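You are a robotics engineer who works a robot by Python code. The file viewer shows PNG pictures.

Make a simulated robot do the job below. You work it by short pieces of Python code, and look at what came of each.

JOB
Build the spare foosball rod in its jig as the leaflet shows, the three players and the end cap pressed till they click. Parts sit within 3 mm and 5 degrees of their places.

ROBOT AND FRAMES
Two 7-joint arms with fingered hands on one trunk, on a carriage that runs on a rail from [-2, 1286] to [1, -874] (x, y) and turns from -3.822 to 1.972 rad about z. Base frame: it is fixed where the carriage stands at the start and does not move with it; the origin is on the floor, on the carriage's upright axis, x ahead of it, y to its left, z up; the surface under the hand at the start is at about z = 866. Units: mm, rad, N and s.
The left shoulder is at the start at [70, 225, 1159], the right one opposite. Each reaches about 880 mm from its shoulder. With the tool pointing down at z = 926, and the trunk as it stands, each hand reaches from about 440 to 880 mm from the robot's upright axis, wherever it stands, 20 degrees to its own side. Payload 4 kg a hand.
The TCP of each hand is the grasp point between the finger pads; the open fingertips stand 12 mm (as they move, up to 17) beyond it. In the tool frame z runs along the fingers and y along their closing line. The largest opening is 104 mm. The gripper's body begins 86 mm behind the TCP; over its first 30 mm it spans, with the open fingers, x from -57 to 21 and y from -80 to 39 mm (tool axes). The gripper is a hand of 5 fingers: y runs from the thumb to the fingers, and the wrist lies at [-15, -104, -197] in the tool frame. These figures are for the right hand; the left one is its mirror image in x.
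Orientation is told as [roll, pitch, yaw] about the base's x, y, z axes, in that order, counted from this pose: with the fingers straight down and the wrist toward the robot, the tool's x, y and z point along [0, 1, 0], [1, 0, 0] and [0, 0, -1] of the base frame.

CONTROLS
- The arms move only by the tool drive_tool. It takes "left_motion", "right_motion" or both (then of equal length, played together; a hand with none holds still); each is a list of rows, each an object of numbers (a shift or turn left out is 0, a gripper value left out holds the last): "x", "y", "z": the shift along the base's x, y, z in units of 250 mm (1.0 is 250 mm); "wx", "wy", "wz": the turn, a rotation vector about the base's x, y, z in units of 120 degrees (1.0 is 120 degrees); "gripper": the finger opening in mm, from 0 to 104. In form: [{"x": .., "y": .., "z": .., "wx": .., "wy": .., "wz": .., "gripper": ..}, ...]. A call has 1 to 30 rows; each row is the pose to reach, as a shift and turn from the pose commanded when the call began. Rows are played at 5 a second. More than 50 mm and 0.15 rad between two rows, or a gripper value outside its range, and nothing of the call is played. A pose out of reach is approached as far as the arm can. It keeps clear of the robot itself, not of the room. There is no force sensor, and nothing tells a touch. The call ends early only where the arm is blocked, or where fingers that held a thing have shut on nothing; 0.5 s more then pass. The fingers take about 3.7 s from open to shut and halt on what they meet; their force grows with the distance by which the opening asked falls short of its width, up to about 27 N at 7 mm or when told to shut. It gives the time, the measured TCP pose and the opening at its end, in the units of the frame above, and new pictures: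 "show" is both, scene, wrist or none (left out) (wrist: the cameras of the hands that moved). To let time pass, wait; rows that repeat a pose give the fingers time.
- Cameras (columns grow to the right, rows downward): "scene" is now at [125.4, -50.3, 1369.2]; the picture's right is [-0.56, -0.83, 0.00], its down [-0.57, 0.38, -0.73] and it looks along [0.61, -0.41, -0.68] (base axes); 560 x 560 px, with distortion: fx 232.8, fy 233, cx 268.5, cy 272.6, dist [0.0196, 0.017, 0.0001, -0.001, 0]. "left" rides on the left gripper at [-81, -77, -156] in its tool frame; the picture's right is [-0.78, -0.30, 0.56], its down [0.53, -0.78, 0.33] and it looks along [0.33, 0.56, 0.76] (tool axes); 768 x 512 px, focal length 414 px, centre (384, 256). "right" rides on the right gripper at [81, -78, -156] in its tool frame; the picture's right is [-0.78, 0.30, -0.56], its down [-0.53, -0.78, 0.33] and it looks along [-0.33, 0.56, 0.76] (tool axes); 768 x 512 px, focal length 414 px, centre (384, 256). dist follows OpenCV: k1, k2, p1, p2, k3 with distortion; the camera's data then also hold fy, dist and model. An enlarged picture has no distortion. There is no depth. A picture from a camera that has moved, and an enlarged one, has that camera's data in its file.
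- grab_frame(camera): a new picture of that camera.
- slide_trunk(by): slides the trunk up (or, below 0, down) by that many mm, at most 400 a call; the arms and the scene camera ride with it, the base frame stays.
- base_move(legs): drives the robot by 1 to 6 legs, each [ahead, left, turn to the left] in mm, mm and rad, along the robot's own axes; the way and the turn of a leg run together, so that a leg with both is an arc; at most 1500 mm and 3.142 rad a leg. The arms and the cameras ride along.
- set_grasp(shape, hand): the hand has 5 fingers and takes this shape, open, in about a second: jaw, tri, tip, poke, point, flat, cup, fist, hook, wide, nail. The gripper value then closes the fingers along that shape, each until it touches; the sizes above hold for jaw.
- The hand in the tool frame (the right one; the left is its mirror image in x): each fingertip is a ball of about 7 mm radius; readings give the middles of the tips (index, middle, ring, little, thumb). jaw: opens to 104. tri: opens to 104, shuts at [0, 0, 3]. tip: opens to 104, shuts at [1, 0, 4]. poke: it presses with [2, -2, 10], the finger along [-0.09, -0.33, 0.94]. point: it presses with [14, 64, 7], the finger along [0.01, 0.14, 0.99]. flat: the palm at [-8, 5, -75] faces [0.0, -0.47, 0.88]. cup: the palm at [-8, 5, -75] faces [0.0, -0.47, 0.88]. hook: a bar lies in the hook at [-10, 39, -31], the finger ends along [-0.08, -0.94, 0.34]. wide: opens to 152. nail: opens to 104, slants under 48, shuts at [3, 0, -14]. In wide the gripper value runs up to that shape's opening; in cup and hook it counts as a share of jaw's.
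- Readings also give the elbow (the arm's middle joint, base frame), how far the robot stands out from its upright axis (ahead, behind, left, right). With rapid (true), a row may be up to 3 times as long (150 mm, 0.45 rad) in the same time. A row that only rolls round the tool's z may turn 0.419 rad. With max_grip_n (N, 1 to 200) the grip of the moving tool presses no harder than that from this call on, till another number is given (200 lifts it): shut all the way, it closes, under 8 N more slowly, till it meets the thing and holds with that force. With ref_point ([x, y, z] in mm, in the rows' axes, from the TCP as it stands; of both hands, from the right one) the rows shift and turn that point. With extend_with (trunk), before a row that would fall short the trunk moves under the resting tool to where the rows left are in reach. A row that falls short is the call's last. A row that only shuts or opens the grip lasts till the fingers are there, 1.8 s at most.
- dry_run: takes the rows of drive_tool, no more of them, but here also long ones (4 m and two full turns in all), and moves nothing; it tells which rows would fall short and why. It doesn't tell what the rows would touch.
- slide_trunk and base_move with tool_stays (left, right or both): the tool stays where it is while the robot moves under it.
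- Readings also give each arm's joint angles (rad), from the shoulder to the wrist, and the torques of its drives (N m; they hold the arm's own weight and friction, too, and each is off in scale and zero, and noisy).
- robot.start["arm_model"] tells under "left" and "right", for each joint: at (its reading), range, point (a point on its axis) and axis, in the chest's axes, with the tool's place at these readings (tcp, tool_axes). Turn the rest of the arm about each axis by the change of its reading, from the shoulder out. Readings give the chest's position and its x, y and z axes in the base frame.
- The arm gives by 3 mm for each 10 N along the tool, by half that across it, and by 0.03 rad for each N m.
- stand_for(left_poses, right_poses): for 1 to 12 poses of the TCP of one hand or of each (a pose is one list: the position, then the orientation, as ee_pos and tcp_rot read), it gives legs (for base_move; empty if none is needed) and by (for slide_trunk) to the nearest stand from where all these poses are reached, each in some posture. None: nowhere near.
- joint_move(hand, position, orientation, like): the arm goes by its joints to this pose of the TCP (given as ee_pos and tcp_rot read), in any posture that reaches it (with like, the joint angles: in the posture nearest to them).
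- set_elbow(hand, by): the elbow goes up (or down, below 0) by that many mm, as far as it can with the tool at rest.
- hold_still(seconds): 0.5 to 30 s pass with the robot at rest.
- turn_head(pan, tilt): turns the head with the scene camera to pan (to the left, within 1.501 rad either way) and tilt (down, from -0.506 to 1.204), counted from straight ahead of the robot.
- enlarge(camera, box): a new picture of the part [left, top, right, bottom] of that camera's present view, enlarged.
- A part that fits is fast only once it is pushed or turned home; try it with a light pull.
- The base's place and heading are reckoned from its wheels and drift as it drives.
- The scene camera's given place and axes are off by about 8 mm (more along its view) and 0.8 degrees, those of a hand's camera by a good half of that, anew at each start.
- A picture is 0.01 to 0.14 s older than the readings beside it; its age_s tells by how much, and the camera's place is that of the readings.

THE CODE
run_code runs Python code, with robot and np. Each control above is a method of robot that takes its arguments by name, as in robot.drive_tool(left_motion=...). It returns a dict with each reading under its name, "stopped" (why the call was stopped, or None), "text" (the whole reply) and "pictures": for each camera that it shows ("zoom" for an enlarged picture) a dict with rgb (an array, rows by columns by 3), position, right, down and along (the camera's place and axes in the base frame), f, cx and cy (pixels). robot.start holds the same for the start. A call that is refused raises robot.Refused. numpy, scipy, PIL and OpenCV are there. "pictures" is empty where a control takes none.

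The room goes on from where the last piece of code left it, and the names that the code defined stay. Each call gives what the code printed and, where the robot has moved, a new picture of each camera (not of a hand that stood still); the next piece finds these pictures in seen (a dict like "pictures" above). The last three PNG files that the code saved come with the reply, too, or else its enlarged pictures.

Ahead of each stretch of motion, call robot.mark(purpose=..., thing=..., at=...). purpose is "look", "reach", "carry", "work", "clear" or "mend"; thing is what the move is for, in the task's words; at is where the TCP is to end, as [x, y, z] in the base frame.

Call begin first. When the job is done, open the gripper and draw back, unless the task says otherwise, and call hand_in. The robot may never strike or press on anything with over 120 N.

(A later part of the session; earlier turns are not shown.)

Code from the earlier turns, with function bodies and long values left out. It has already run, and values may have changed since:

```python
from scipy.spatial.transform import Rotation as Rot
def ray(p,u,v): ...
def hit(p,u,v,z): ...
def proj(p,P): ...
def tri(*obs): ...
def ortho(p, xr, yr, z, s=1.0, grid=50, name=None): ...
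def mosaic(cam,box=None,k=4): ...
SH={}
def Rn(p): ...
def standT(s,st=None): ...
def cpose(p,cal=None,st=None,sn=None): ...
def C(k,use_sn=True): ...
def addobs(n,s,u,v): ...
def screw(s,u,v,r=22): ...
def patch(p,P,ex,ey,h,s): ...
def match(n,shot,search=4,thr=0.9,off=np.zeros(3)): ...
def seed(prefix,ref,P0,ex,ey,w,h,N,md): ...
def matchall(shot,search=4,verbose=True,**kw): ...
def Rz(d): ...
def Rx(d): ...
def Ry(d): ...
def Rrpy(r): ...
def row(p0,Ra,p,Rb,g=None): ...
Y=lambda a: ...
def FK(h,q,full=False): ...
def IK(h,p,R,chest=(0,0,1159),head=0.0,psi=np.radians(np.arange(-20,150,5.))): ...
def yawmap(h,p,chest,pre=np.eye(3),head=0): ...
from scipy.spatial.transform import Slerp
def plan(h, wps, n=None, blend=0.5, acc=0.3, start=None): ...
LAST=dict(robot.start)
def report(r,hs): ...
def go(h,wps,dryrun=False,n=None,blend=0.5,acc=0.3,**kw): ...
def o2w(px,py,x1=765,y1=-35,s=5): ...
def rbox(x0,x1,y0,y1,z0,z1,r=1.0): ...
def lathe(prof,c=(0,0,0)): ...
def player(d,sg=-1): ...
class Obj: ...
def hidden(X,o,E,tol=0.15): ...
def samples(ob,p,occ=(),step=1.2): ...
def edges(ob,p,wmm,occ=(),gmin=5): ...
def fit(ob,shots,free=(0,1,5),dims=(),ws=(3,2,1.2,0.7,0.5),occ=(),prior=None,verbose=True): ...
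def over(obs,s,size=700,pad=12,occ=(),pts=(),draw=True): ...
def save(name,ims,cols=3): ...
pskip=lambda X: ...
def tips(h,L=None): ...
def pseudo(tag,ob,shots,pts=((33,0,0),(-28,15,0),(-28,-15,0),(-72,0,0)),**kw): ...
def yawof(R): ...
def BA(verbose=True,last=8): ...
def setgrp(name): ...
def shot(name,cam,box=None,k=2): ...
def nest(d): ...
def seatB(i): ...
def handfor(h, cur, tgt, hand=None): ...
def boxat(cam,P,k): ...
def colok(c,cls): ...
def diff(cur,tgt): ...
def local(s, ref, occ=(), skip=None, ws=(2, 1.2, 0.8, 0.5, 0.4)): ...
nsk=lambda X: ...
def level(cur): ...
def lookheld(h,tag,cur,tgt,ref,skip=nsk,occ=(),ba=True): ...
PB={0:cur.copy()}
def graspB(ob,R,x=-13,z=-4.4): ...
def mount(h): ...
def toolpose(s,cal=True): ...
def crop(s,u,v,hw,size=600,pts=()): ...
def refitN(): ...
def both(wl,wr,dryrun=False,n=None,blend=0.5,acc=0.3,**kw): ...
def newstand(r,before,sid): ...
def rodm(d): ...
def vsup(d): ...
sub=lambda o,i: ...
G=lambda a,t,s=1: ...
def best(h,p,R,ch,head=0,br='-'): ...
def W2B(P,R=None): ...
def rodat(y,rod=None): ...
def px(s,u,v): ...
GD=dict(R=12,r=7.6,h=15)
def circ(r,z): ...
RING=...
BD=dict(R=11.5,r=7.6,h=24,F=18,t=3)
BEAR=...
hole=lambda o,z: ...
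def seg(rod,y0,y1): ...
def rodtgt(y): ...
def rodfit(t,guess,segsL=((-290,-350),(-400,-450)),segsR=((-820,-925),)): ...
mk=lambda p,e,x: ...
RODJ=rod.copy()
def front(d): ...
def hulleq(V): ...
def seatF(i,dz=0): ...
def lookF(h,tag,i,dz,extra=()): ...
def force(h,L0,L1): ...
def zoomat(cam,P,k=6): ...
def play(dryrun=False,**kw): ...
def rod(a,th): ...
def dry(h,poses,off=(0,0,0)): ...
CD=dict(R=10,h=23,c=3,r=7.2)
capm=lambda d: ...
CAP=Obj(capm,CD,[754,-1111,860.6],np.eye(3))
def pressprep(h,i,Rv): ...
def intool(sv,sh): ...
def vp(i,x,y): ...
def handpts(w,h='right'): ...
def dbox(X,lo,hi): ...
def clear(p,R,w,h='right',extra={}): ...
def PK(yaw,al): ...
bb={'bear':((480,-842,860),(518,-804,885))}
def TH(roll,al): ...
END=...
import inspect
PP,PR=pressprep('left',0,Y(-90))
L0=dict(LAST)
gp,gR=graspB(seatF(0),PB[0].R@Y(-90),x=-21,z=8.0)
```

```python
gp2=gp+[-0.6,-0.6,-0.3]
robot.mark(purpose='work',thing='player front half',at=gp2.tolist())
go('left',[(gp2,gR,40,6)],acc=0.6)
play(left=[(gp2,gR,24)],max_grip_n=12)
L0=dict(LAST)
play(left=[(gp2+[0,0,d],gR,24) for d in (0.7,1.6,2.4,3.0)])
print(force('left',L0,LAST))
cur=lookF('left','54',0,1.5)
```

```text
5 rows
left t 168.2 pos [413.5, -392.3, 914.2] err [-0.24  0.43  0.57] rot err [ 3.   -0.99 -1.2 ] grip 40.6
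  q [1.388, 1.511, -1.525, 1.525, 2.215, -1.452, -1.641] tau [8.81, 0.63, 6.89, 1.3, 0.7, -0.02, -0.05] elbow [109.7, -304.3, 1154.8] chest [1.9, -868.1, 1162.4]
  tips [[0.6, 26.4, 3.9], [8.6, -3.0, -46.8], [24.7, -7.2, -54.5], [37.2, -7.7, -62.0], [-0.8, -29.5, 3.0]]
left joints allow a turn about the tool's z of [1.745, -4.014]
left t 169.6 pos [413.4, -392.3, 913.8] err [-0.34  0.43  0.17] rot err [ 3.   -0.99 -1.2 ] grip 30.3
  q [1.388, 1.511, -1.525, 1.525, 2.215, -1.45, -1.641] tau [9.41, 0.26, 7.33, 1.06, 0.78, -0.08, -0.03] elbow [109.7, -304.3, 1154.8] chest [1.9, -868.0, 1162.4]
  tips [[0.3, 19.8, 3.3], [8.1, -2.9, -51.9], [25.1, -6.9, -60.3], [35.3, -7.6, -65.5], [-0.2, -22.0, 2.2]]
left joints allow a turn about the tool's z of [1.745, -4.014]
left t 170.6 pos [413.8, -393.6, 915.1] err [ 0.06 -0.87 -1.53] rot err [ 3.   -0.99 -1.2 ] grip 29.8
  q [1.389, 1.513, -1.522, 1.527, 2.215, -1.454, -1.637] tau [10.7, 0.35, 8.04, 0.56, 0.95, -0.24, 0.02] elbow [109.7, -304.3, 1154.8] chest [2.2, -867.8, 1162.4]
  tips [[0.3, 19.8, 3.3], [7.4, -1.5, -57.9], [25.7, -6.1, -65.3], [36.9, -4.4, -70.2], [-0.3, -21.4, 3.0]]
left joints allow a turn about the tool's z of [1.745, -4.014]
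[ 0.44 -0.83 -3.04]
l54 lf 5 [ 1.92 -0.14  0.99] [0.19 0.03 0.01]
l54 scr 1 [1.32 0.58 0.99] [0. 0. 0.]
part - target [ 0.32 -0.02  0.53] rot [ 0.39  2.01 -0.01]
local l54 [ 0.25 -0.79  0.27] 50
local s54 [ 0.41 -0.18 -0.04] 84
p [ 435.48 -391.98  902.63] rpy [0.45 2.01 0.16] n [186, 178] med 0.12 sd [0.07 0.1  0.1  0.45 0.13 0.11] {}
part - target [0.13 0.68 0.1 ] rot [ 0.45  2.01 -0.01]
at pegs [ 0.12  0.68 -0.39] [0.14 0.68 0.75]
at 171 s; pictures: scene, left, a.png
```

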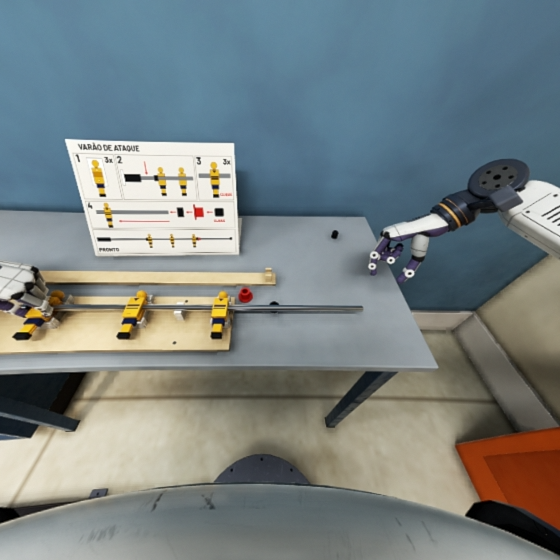

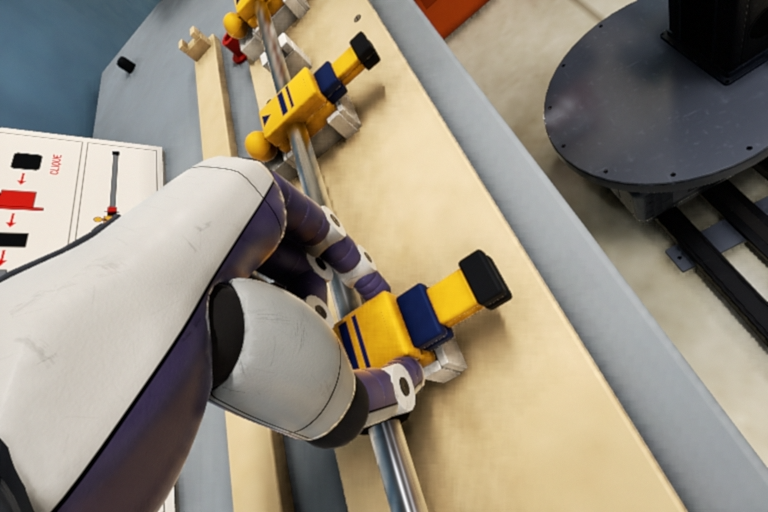

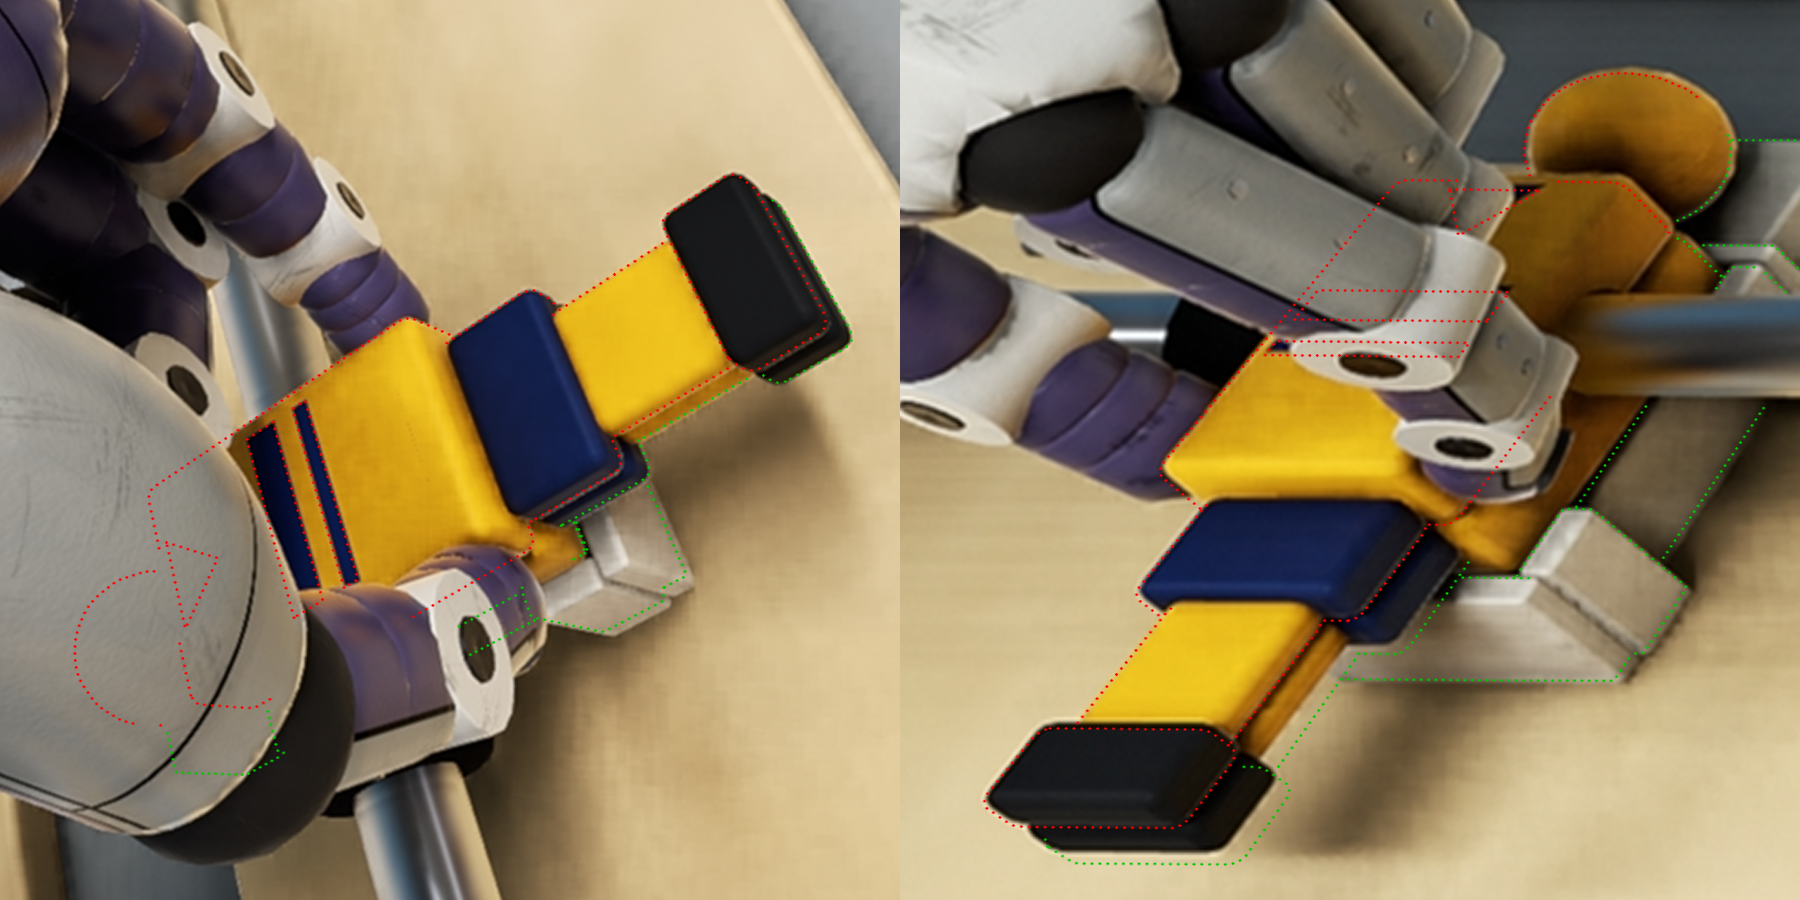

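```python
robot.mark(purpose='clear',thing='player front half',at=(gp2+[0,0,-0.3]).tolist())
play(left=[(gp2+[0,0,d],gR,24) for d in (2.0,0.7,-0.3)])
play(left=[(gp2+[0,0,-0.3],gR,41)])
print(RING,BEAR,CAP,GD,BD,CD,END,END.d)
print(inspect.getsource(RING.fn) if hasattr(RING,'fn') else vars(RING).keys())
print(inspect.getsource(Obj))
```

```text
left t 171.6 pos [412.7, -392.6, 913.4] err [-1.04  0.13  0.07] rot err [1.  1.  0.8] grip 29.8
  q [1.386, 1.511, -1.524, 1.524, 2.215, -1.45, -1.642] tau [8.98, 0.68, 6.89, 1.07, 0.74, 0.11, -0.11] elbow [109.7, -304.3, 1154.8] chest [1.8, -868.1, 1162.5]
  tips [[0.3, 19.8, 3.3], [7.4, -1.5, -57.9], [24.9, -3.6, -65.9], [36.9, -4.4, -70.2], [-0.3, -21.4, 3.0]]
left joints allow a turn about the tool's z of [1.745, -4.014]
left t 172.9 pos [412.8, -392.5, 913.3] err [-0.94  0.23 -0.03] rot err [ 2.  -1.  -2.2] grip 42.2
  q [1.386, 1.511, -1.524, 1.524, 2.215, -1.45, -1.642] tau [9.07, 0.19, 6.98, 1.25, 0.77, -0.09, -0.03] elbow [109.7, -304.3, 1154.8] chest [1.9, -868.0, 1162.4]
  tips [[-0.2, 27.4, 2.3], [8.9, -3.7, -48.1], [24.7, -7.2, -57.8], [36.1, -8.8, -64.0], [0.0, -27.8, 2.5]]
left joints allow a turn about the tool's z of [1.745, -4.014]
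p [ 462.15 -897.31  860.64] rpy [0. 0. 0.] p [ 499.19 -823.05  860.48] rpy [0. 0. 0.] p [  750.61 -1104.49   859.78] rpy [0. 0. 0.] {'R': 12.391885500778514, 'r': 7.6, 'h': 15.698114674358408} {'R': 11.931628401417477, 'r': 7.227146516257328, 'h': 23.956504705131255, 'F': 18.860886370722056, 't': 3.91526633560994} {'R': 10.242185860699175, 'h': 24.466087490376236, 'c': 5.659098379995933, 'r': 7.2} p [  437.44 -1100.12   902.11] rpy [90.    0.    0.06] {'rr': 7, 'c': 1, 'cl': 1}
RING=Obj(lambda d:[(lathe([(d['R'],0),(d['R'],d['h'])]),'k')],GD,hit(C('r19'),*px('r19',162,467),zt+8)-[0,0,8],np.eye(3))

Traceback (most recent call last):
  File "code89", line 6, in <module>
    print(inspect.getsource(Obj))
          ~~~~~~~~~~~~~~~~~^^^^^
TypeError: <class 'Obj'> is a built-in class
at 173 s; pictures: scene, left
```

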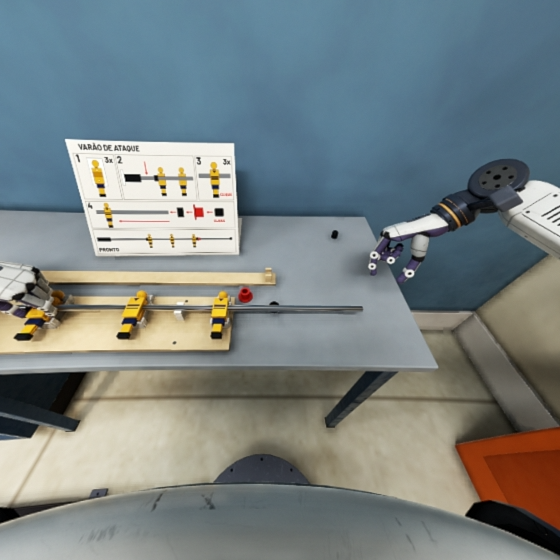

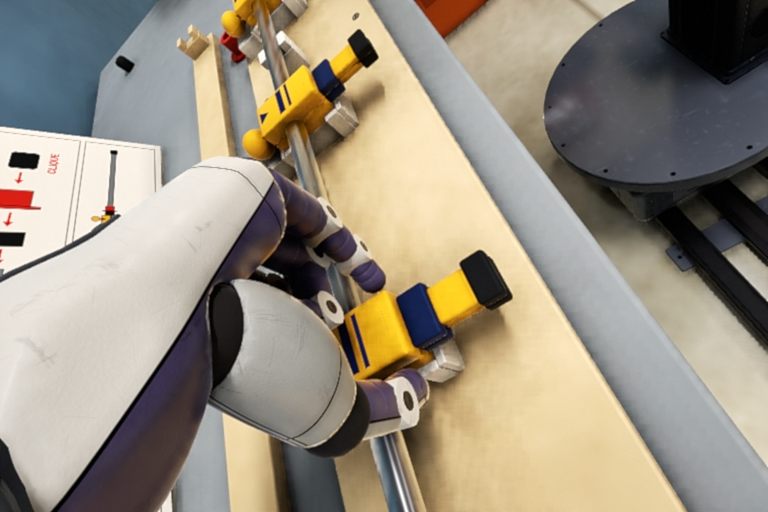

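```python
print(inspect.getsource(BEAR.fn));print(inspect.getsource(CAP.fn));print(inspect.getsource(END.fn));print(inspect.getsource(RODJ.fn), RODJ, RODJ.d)
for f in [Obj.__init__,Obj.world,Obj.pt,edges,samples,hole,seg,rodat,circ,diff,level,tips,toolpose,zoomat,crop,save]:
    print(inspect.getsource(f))
print([k for k in SH][-30:])
r=robot.enlarge(camera='scene',box=[80,160,245,265])
from PIL import Image
Image.fromarray(r['pictures']['zoom']['rgb']).save('b.png')
shot('r55','right',None,2)
Image.fromarray(SH['r55']['rgb']).save('c.png')
```

```text
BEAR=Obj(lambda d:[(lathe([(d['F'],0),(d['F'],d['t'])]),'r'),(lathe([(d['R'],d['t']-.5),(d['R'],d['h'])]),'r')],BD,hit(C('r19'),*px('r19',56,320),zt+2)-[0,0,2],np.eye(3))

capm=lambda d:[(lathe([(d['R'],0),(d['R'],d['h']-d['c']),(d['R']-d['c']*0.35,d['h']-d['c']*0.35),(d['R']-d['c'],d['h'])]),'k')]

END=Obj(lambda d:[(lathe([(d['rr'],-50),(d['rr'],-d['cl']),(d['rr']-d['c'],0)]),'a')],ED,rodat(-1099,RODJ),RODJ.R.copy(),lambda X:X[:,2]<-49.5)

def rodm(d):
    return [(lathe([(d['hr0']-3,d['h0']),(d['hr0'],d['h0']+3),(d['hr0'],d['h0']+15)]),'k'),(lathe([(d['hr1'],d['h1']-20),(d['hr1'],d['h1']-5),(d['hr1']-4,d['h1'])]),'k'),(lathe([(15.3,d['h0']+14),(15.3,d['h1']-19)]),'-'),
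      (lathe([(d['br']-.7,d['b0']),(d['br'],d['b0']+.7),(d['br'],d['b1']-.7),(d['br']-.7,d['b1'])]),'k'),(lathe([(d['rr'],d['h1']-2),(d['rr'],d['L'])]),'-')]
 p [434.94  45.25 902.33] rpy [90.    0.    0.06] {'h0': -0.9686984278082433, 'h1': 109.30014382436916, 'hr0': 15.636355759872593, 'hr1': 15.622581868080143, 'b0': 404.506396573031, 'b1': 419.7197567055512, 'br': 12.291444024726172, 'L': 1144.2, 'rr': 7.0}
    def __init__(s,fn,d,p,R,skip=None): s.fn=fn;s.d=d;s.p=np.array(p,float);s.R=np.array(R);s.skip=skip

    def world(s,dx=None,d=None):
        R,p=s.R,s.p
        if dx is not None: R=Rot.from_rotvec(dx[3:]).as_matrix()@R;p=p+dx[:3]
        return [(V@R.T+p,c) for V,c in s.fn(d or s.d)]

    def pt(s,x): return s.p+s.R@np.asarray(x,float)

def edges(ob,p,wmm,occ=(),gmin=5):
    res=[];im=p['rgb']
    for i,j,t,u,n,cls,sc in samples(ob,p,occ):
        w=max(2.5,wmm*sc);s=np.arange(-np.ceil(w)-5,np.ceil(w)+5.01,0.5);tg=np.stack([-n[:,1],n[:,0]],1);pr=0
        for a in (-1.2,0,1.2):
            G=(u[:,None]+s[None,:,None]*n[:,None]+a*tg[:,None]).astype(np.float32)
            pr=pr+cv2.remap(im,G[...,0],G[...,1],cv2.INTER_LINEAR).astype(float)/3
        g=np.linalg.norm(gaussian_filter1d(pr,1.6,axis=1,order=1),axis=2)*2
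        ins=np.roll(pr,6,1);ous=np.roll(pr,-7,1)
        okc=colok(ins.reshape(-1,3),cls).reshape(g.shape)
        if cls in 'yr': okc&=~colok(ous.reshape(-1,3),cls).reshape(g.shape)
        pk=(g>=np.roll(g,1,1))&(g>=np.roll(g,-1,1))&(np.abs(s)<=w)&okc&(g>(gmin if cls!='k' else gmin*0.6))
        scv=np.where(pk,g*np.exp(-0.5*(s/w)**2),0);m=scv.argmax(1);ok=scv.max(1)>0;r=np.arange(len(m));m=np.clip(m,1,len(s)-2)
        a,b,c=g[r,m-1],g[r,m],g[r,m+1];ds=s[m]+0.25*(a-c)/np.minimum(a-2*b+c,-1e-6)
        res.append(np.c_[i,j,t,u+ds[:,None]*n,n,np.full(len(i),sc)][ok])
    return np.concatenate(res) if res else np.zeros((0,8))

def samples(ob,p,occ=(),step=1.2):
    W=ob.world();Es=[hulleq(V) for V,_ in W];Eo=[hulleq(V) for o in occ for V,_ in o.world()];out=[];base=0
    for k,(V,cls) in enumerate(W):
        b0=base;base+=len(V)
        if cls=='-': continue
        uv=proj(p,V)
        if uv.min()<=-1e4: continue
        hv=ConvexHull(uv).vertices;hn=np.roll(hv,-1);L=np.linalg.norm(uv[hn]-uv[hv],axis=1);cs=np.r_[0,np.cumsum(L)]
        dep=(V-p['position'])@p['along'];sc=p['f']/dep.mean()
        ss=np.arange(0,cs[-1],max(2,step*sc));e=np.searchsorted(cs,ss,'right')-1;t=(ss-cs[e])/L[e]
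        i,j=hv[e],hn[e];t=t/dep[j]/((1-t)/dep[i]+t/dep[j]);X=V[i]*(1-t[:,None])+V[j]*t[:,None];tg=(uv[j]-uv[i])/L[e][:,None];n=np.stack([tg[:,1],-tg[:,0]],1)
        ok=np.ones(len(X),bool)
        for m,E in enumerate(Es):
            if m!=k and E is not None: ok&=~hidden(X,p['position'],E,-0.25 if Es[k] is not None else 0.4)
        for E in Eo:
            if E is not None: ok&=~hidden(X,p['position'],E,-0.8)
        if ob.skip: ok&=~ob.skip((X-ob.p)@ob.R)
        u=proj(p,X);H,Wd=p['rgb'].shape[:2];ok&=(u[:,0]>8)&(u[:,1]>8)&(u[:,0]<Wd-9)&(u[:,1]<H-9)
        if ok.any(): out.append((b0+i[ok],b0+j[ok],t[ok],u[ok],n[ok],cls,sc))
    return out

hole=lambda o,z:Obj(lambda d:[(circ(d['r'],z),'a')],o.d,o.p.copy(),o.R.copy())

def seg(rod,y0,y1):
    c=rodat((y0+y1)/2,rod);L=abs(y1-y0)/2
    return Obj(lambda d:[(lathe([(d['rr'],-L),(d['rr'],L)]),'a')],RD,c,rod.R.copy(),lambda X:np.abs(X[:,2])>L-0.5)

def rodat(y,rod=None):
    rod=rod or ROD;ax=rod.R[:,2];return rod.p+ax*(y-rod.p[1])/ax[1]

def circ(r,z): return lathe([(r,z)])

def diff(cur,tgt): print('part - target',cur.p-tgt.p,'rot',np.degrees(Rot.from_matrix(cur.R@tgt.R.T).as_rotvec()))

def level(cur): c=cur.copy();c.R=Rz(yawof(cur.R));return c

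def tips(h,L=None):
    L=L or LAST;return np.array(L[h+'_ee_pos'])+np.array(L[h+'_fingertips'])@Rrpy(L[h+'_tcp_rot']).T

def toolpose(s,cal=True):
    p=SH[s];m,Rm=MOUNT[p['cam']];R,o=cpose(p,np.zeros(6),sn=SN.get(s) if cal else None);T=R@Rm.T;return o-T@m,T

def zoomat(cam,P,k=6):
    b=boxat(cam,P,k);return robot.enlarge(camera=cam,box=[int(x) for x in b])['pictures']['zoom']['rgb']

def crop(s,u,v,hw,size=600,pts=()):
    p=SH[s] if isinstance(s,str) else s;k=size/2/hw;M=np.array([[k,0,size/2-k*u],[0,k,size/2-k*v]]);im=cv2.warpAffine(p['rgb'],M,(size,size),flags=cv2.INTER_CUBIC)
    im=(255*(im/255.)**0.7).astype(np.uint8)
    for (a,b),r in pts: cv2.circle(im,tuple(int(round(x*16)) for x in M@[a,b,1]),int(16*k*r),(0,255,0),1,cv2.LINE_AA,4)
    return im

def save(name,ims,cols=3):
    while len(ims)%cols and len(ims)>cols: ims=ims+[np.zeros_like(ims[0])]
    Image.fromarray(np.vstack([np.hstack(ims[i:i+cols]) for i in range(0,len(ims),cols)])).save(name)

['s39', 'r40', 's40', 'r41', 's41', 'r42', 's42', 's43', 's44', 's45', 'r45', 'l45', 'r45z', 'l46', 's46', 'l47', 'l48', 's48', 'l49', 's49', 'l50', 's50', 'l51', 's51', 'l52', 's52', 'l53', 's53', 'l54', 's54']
at 173 s; pictures: b.png, c.png
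```

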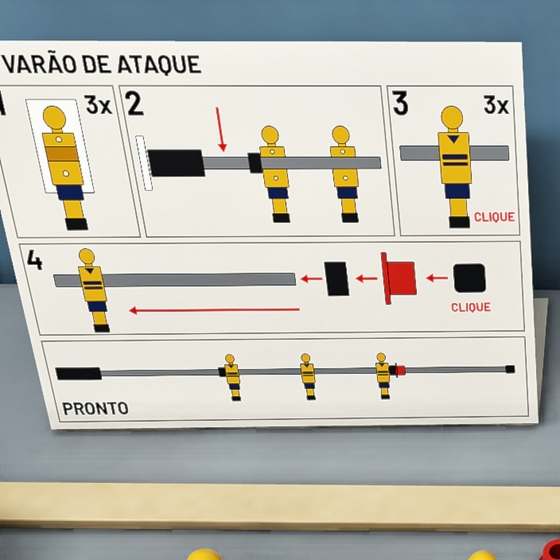

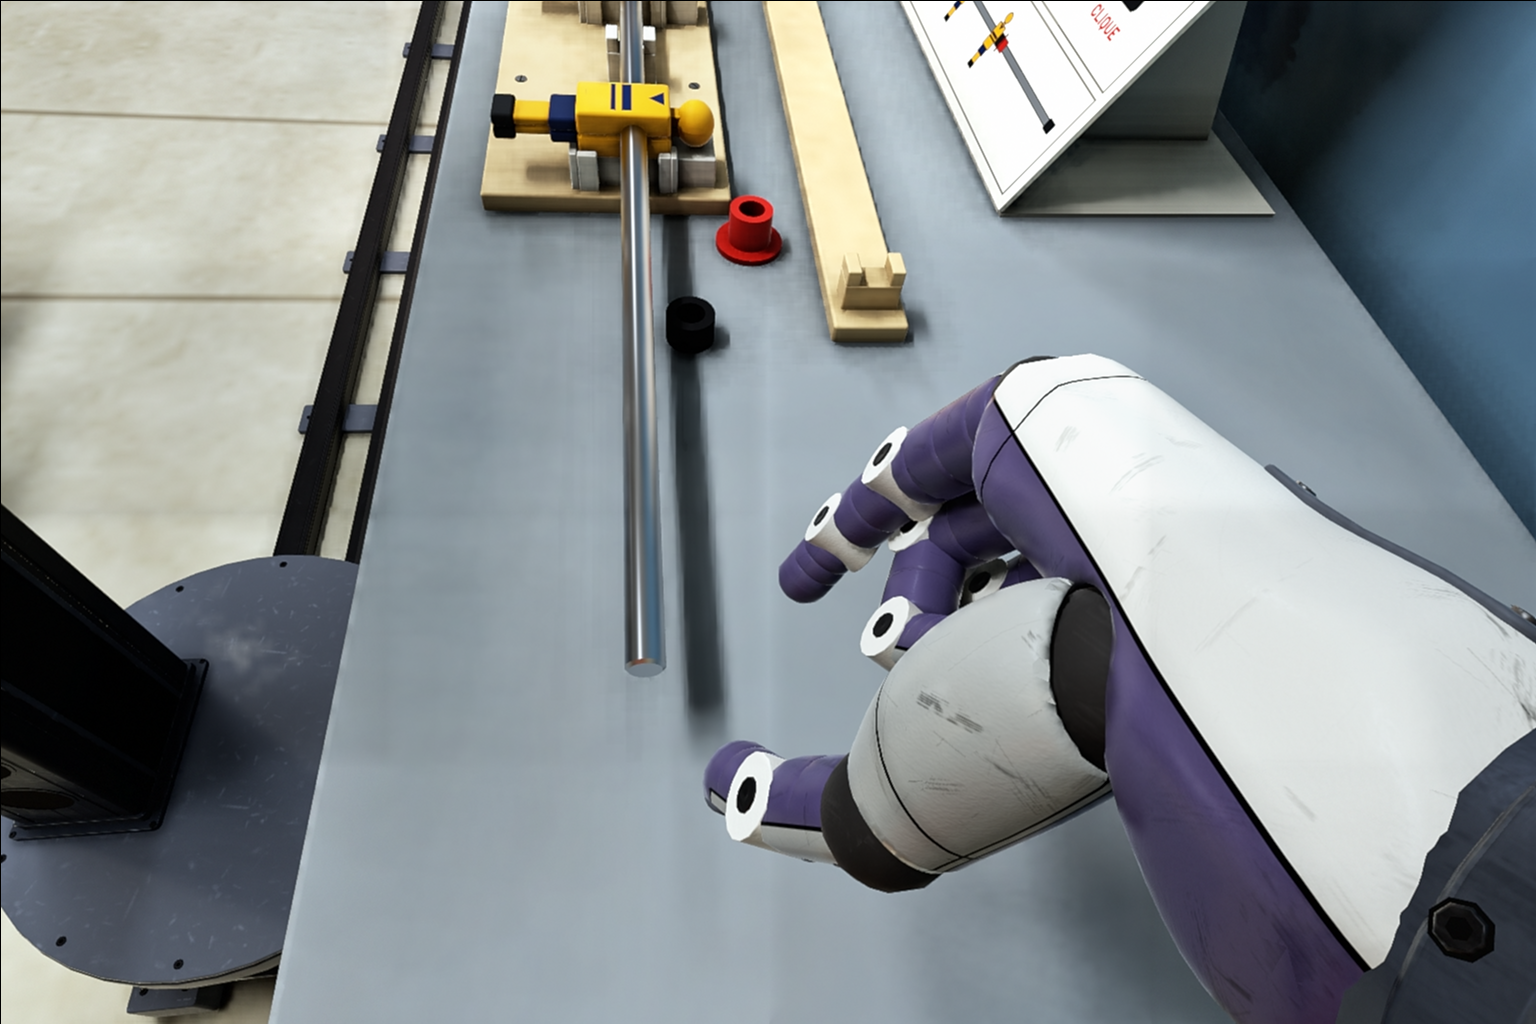

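```python
shot('s55','scene',[215,280,295,335],6)
shot('r55z','right',[280,70,440,200],6)
print(matchall('r55',4,thr=0.9).keys())
BA(False)
for nm,o in (('ring',RING),('bear',BEAR)):
    for ss in (['r55z','s55'],['r45','s55'],['r19','r45','s55']):
        q=o.copy();fit(q,ss,(0,1,2),occ=[RODJ])
ims=[over([RING],'r55z',500,10),over([RING],'s55',500,10,occ=[RODJ]),over([BEAR],'r55z',500,10),over([BEAR],'s55',500,10),over([END],'r55',500,5),over([seg(RODJ,-930,-860)],'r55z',500,5)]
save('a.png',ims,3)
R=PK(67,30);print(R)
for yaw in (50,60,67,75,85):
  for al in (25,30,35):
    R=PK(yaw,al);p=RING.pt([0,0,9])-R@[0,0,3.4]
    print(yaw,al,clear(p,R,36,'right',dict(bb=bb) if not isinstance(bb,dict) else bb),best('right',p,R,(2,-869,1160)))
```

```text
r55 lf 3 [-1.5   0.42  0.98] [0.09 0.03 0.01]
r55 scr 2 [0.15 0.68 0.98] [0.13 0.05 0.  ]
dict_keys(['lf32', 'lf34', 'lf45', 'scrC1', 'scrC2'])
p [ 461.8  -898.64  860.7 ] rpy [0. 0. 0.] n [76, 44] med 0.06 sd [0.08 0.13 0.14] {}
p [ 461.97 -898.56  860.59] rpy [0. 0. 0.] n [73, 44] med 0.10 sd [0.09 0.13 0.16] {}
p [ 462.02 -897.92  860.21] rpy [0. 0. 0.] n [80, 73, 44] med 0.10 sd [0.06 0.07 0.12] {}
p [ 498.86 -824.38  860.54] rpy [0. 0. 0.] n [82, 104] med 0.04 sd [0.08 0.07 0.11] {}
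p [ 498.89 -824.37  860.56] rpy [0. 0. 0.] n [73, 104] med 0.05 sd [0.1  0.07 0.13] {}
p [ 499.09 -823.71  860.24] rpy [0. 0. 0.] n [113, 71, 104] med 0.17 sd [0.05 0.08 0.13] {}
[[-0.8   0.39 -0.46]
 [ 0.34  0.92  0.2 ]
 [ 0.5  -0.   -0.87]]
50 25 {'table': 0.9, 'rack': 23.5, 'post': 19.3, 'rod': -4.3}  0.62/45
50 30 {'table': 0.9, 'rack': 20.2, 'post': 18.1, 'rod': -2.1}  0.67/50
50 35 {'table': 0.9, 'rack': 17.1, 'post': 17.9, 'rod': 0.2}  0.72/50
60 25 {'table': 0.9, 'rack': 22.4, 'post': 13.4, 'rod': 2.1, 'bear': 21.4}  0.71/55
60 30 {'table': 0.9, 'rack': 18.4, 'post': 10.8, 'rod': 4.5, 'bear': 22.2}  0.77/59
60 35 {'table': 0.9, 'rack': 14.7, 'post': 8.2, 'rod': 6.9, 'bear': 22.8}  0.83/65
67 25 {'table': 0.9, 'rack': 20.8, 'post': 12.0, 'rod': 6.8, 'bear': 18.8}  0.78/65
67 30 {'table': 0.9, 'rack': 16.1, 'post': 7.4, 'rod': 9.1, 'bear': 19.3}  0.85/70
67 35 {'table': 0.9, 'rack': 11.8, 'post': 3.2, 'rod': 11.2, 'bear': 19.9}  0.89/75
75 25 {'table': 0.9, 'rack': 18.4, 'post': 4.9, 'rod': 11.9, 'bear': 16.4}  0.86/80
75 30 {'table': 0.9, 'rack': 12.9, 'post': 2.3, 'rod': 14.1, 'bear': 16.6}  0.88/80
75 35 {'table': 0.9, 'rack': 7.5, 'post': 1.8, 'rod': 16.1, 'bear': 16.9}  0.82/80
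85 25 {'table': 0.9, 'rack': 18.5, 'post': 1.5, 'rod': 18.2, 'bear': 15.1}  0.85/85
85 30 {'table': 0.9, 'rack': 12.8, 'post': -4.0, 'rod': 20.0, 'bear': 14.5}  0.78/85
85 35 {'table': 0.9, 'rack': 7.3, 'post': -9.7, 'rod': 21.7, 'bear': 14.0}  0.70/85
at 173 s; pictures: a.png
```

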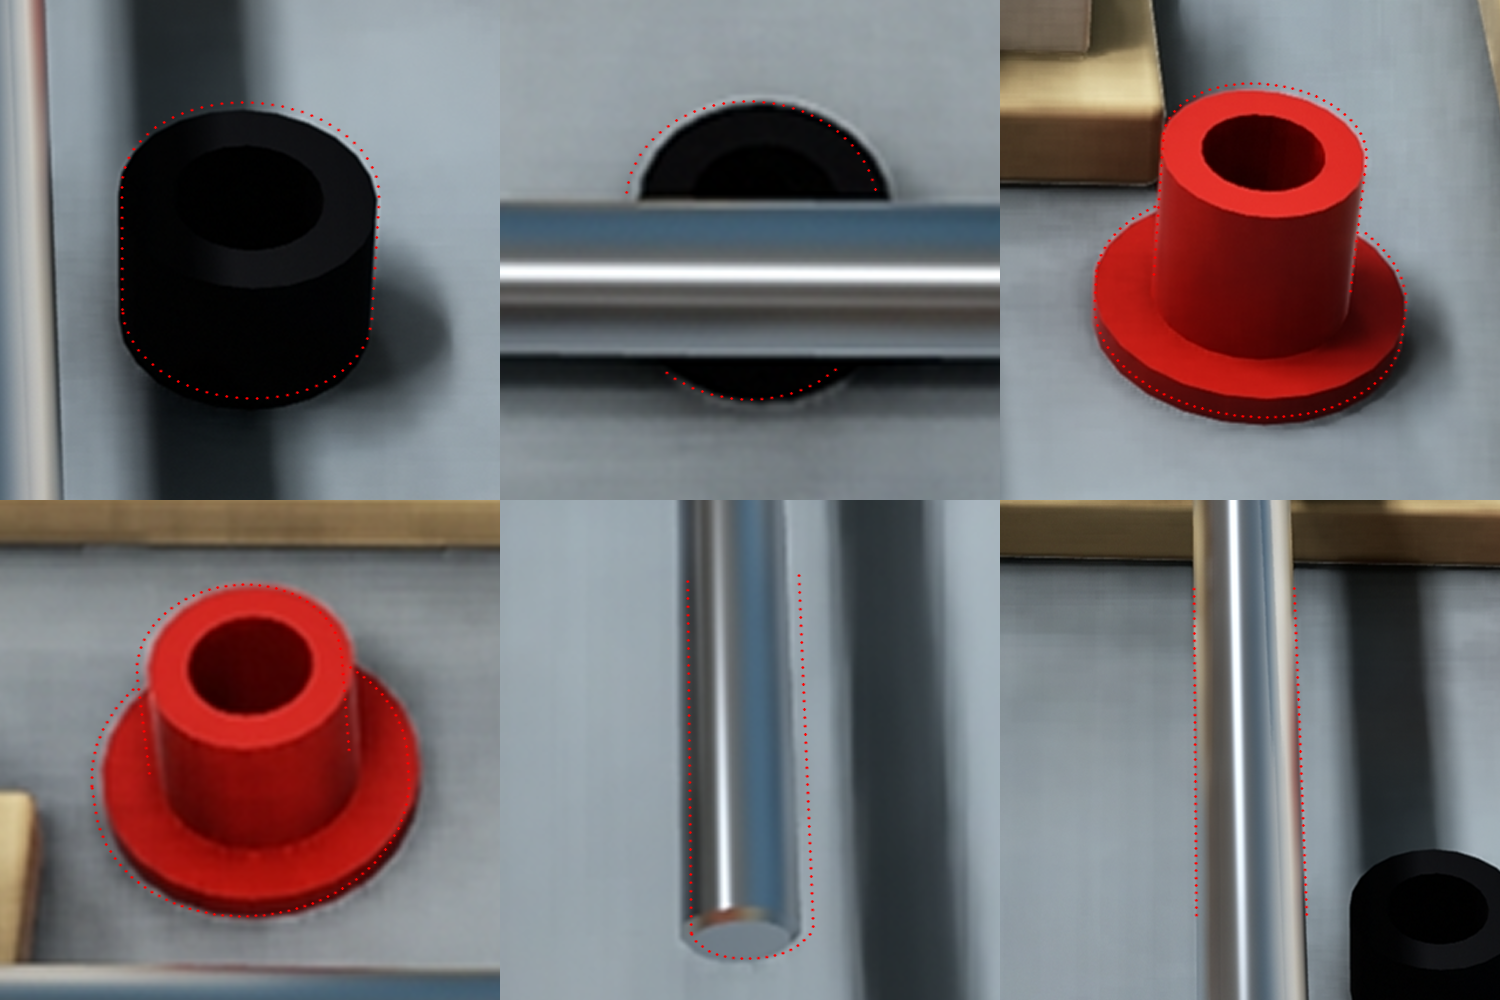

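```python
fit(RING,['r55z','s55'],(0,1,2),occ=[RODJ]);fit(BEAR,['r55z','s55'],(0,1,2),occ=[RODJ])
R=PK(66,30);gp,gR=W2B(RING.pt([0,0,10])-R@[0,0,3.4],R);print(gp)
for lean in (0,0.15,0.3,0.5):
    print('lean',lean)
    for dz in (0,10,20,30,45,60):
        print('  ',dz,clear(gp+[lean*dz,-0.15*dz,dz],gR,36,'right',bb))
for roll in (-20,0,10,20,30,45,60):
    Rt=TH(roll,30);print(roll,np.round(Rt.T,2).tolist(),'turn',np.degrees(Rot.from_matrix(Rt@R.T).magnitude()).round())
    for y in (-1130,-1050,-950,-880,-821):
        p=np.array([436,y,902.3])-Rt@[0,0,3.4];print('    ',y,clear(p,Rt,25,'right',bb),best('right',p,Rt,(2,-869,1160)))
```

```text
p [ 461.8  -898.64  860.7 ] rpy [0. 0. 0.] n [76, 44] med 0.06 sd [0.08 0.13 0.14] {}
p [ 498.86 -824.38  860.54] rpy [0. 0. 0.] n [82, 104] med 0.04 sd [0.08 0.07 0.11] {}
[ 463.6  -898.63  873.64]
lean 0
   0 {'table': 1.9, 'rack': 17.8, 'post': 8.5, 'rod': 8.0, 'bear': 20.5}
   10 {'table': 11.9, 'post': 13.5, 'rod': 5.0, 'bear': 23.5}
   20 {'table': 21.9, 'post': 18.3, 'rod': 2.8}
   30 {'post': 24.0, 'rod': 0.7}
   45 {'rod': 5.2}
   60 {'rod': 16.8}
lean 0.15
   0 {'table': 1.9, 'rack': 17.8, 'post': 8.5, 'rod': 8.0, 'bear': 20.5}
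   10 {'table': 11.9, 'post': 12.1, 'rod': 6.5, 'bear': 23.5}
   20 {'table': 21.9, 'post': 15.6, 'rod': 5.7}
   30 {'post': 20.8, 'rod': 5.2}
   45 {'rod': 10.8}
   60 {'rod': 22.1}
lean 0.3
   0 {'table': 1.9, 'rack': 17.8, 'post': 8.5, 'rod': 8.0, 'bear': 20.5}
   10 {'table': 11.9, 'post': 10.7, 'rod': 7.9, 'bear': 23.5}
   20 {'table': 21.9, 'post': 13.1, 'rod': 8.6}
   30 {'post': 18.0, 'rod': 9.6}
   45 {'rod': 16.8}
   60 {}
lean 0.5
   0 {'table': 1.9, 'rack': 17.8, 'post': 8.5, 'rod': 8.0, 'bear': 20.5}
   10 {'table': 11.9, 'post': 9.0, 'rod': 9.9, 'bear': 23.5}
   20 {'table': 21.9, 'post': 9.9, 'rod': 12.5}
   30 {'post': 15.0, 'rod': 15.6}
   45 {}
   60 {}
-20 [[-0.3, -0.5, -0.81], [-0.94, 0.0, 0.34], [-0.17, 0.87, -0.47]] turn 122.0
     -1130 {'table': -4.1, 'rod': 21.1} -0.00/90
     -1050 {'table': -4.1, 'rod': 4.9}  0.14/80
     -950 {'table': -4.1, 'rod': 4.9}  0.31/75
     -880 {'table': -4.1, 'rod': 4.9}  0.40/70
     -821 {'table': -4.1, 'rod': 4.9, 'board': 24.3, 'pl3': 22.8, 'bear': 11.2}  0.44/65
0 [[-0.0, -0.5, -0.87], [-1.0, 0.0, 0.0], [-0.0, 0.87, -0.5]] turn 135.0
     -1130 {'rod': 21.0}  0.10/110
     -1050 {'rod': 4.7}  0.15/59
     -950 {'rod': 4.7}  0.30/59
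     -880 {'rod': 4.7}  0.38/55
     -821 {'rod': 4.7, 'pl3': 22.8, 'bear': 20.5}  0.45/55
10 [[0.15, -0.5, -0.85], [-0.98, 0.0, -0.17], [0.09, 0.87, -0.49]] turn 141.0
     -1130 {'rod': 20.9}  0.19/105
     -1050 {'rod': 4.6}  0.13/110
     -950 {'rod': 4.6}  0.27/50
     -880 {'rod': 4.6}  0.37/50
     -821 {'rod': 4.6, 'pl3': 22.8, 'bear': 23.6}  0.43/50
20 [[0.3, -0.5, -0.81], [-0.94, 0.0, -0.34], [0.17, 0.87, -0.47]] turn 148.0
     -1130 {'rod': 20.8}  0.26/105
     -1050 {'rod': 4.5}  0.19/110
     -950 {'rod': 4.5}  0.24/45
     -880 {'rod': 4.5}  0.33/45
     -821 {'rod': 4.5, 'board': 25.0, 'pl3': 22.8}  0.40/45
30 [[0.43, -0.5, -0.75], [-0.87, 0.0, -0.5], [0.25, 0.87, -0.43]] turn 155.0
     -1130 {'table': 24.7, 'rod': 20.8}  0.32/100
     -1050 {'table': 24.7, 'rod': 4.3}  0.23/110
     -950 {'table': 24.7, 'rod': 4.3}  0.17/35
     -880 {'table': 24.7, 'rod': 4.3}  0.27/40
     -821 {'table': 24.7, 'rod': 4.3, 'board': 22.9, 'pl3': 22.8}  0.34/50
45 [[0.61, -0.5, -0.61], [-0.71, 0.0, -0.71], [0.35, 0.87, -0.35]] turn 165.0
     -1130 {'table': 17.4, 'rod': 20.7}  0.41/95
     -1050 {'table': 17.4, 'rod': 4.2}  0.26/105
     -950 {'table': 17.4, 'rod': 4.2}  0.16/115
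     -880 {'table': 17.4, 'rod': 4.2}  0.18/65
     -821 {'table': 17.4, 'rod': 4.2, 'board': 20.4, 'pl3': 22.9}  0.31/75
60 [[0.75, -0.5, -0.43], [-0.5, 0.0, -0.87], [0.43, 0.87, -0.25]] turn 176.0
     -1130 {'table': 8.2, 'rod': 20.6}  0.52/90
     -1050 {'table': 8.2, 'rod': 4.0}  0.34/100
     -950 {'table': 8.2, 'rod': 4.0}  0.02/115
     -880 {'table': 8.2, 'rod': 4.0}  0.25/110
     -821 {'table': 8.2, 'rod': 4.0, 'board': 18.8, 'pl3': 23.1}  0.38/85
at 173 s; pictures: none, as the robot has not moved
```

```python
lean=np.array([0.35,-0.15,1.0])
for roll in (20,30,40,50):
    Rt=TH(roll,30)
    tp=lambda y,dz=0:np.array([436.5,y,902.3+dz])-Rt@[0,0,3.4]
    Rm=Slerp([0,1],Rot.from_matrix([gR,Rt]))([0.33,0.66]).as_matrix()
    ps=[(gp+60*lean,gR),(gp,gR),(gp+60*lean,gR),(np.array([480,-1000,965]),Rm[0]),(np.array([460,-1090,965]),Rm[1]),(tp(-1140,20),Rt),(tp(-1125),Rt),(tp(-1080),Rt),(tp(-1040),Rt),(tp(-990),Rt),(tp(-940),Rt),(tp(-880),Rt),(tp(-821),Rt)]
    print(roll,dry('right',ps))
    print([clear(p,R,25,'right',bb) for p,R in ps[3:6]])
for zc in (1060,1110,1160,1210,1260,1310):
    for roll in (10,20,30,45):
        Rt=TH(roll,30)
        print(zc,roll,[best('right',np.array([436,y,902.3])-Rt@[0,0,3.4],Rt,(2,-869,zc)) for y in (-1130,-1050,-950,-880,-821)])
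print([ (j['range']) for j in robot.start['arm_model']['right']['joints']] if 'joints' in robot.start['arm_model']['right'] else robot.start['arm_model']['right'])
```

```text
20 right hand would fall short: row 6, 7 (row 6: joint 6, 7 at its end (1 is at the shoulder); short by 4.0 mm and 0.052 rad; another posture of the arm reaches the last pose; with extend_with the robot looks for a place from which the rows are in reach)
[{}, {}, {}]
30 right hand would fall short: row 6, 7, 8 (row 6: joint 6, 7 at its end (1 is at the shoulder); short by 9.0 mm and 0.105 rad; another posture of the arm reaches the last pose; with extend_with the robot looks for a place from which the rows are in reach)
[{}, {}, {}]
40 right hand would fall short: row 6, 7, 8, 9 (row 6: joint 6, 7 at its end (1 is at the shoulder); short by 14.0 mm and 0.192 rad; another posture of the arm reaches the last pose; with extend_with the robot looks for a place from which the rows are in reach)
[{}, {}, {}]
50 right hand would fall short: row 6, 7, 8, 9, 10 (row 6: joint 6, 7 at its end (1 is at the shoulder); short by 19.0 mm and 0.262 rad; another posture of the arm reaches the last pose; with extend_with the robot looks for a place from which the rows are in reach)
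[{}, {}, {}]
1060 10 [' 0.08/105', ' 0.21/65', ' 0.38/65', ' 0.48/65', ' 0.54/65']
1060 20 [' 0.14/100', ' 0.21/55', ' 0.37/55', ' 0.47/59', ' 0.55/59']
1060 30 [' 0.23/100', ' 0.17/45', ' 0.35/50', ' 0.45/55', ' 0.52/59']
1060 45 [' 0.33/95', ' 0.25/105', ' 0.27/40', ' 0.38/50', ' 0.45/50']
1110 10 [' 0.14/105', ' 0.18/59', ' 0.33/59', ' 0.42/59', ' 0.49/59']
1110 20 [' 0.20/105', ' 0.16/50', ' 0.32/50', ' 0.40/55', ' 0.48/55']
1110 30 [' 0.26/100', ' 0.17/105', ' 0.27/45', ' 0.37/50', ' 0.45/50']
1110 45 [' 0.32/100', ' 0.26/110', ' 0.15/35', ' 0.28/55', ' 0.39/65']
1160 10 [' 0.19/105', ' 0.13/110', ' 0.27/50', ' 0.37/50', ' 0.43/50']
1160 20 [' 0.26/105', ' 0.19/110', ' 0.24/45', ' 0.33/45', ' 0.40/45']
1160 30 [' 0.32/100', ' 0.23/110', ' 0.17/35', ' 0.27/40', ' 0.34/50']
1160 45 [' 0.41/95', ' 0.26/105', ' 0.16/115', ' 0.18/65', ' 0.31/75']
1210 10 [' 0.24/105', ' 0.18/110', ' 0.20/45', ' 0.28/45', ' 0.33/40']
1210 20 [' 0.32/105', ' 0.24/110', ' 0.16/115', ' 0.22/35', ' 0.28/40']
1210 30 [' 0.38/100', ' 0.31/110', ' 0.21/115', ' 0.15/45', ' 0.23/55']
1210 45 [' 0.52/100', ' 0.37/105', ' 0.21/115', ' 0.09/70', ' 0.23/80']
1260 10 [' 0.31/105', ' 0.22/110', ' 0.11/110', ' 0.17/35', ' 0.21/35']
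1260 20 [' 0.37/105', ' 0.29/110', ' 0.19/115', ' 0.13/115', ' 0.16/45']
1260 30 [' 0.43/100', ' 0.35/110', ' 0.27/115', ' 0.13/115', ' 0.12/55']
1260 45 [' 0.57/100', ' 0.43/105', ' 0.29/115', ' 0.02/115', ' 0.14/85']
1310 10 [' 0.36/105', ' 0.26/105', ' 0.18/110', ' 0.11/110', ' 0.08/40']
1310 20 [' 0.42/100', ' 0.33/105', ' 0.23/110', ' 0.20/115', ' 0.14/115']
1310 30 [' 0.50/100', ' 0.40/105', ' 0.30/115', ' 0.23/115', ' 0.13/115']
1310 45 [' 0.60/95', ' 0.51/105', ' 0.36/115', ' 0.14/115', ' 0.05/10']
{'at': [0.99885, 1.6427, -0.14818, 2.20051, 1.74777, -1.69611, 0.62291], 'range': [[-1.15192, 2.96706], [-0.40143, 2.56563], [-2.56563, 2.56563], [0.03491, 2.51327], [-2.86234, 2.86234], [-2.00713, 2.00713], [-3.00197, 3.00197]], 'point': [[70.0, -155.0, 0.0], [70.0, -225.0, 0.0], [63.8, -326.7, 4.0], [62.6, -564.3, 28.3], [127.6, -521.3, 97.6], [251.2, -395.4, 224.9], [284.3, -395.4, 181.0]], 'axis': [[0.0, -1.0, 0.0], [-0.5412, 0.0, -0.8409], [-0.0604, -0.9974, 0.0389], [-0.7496, 0.0711, 0.658], [0.5683, 0.5788, 0.5848], [0.466, -0.8122, 0.351], [0.6018, 0.0001, -0.7987]], 'slides': [False, False, False, False, False, False, False], 'tcp': [355.7, -380.3, 27.7], 'tool_axes': [[-0.0002, 1.0, 0.0001], [1.0, 0.0002, -0.0001], [-0.0001, 0.0001, -1.0]]}
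at 173 s; pictures: scene
```

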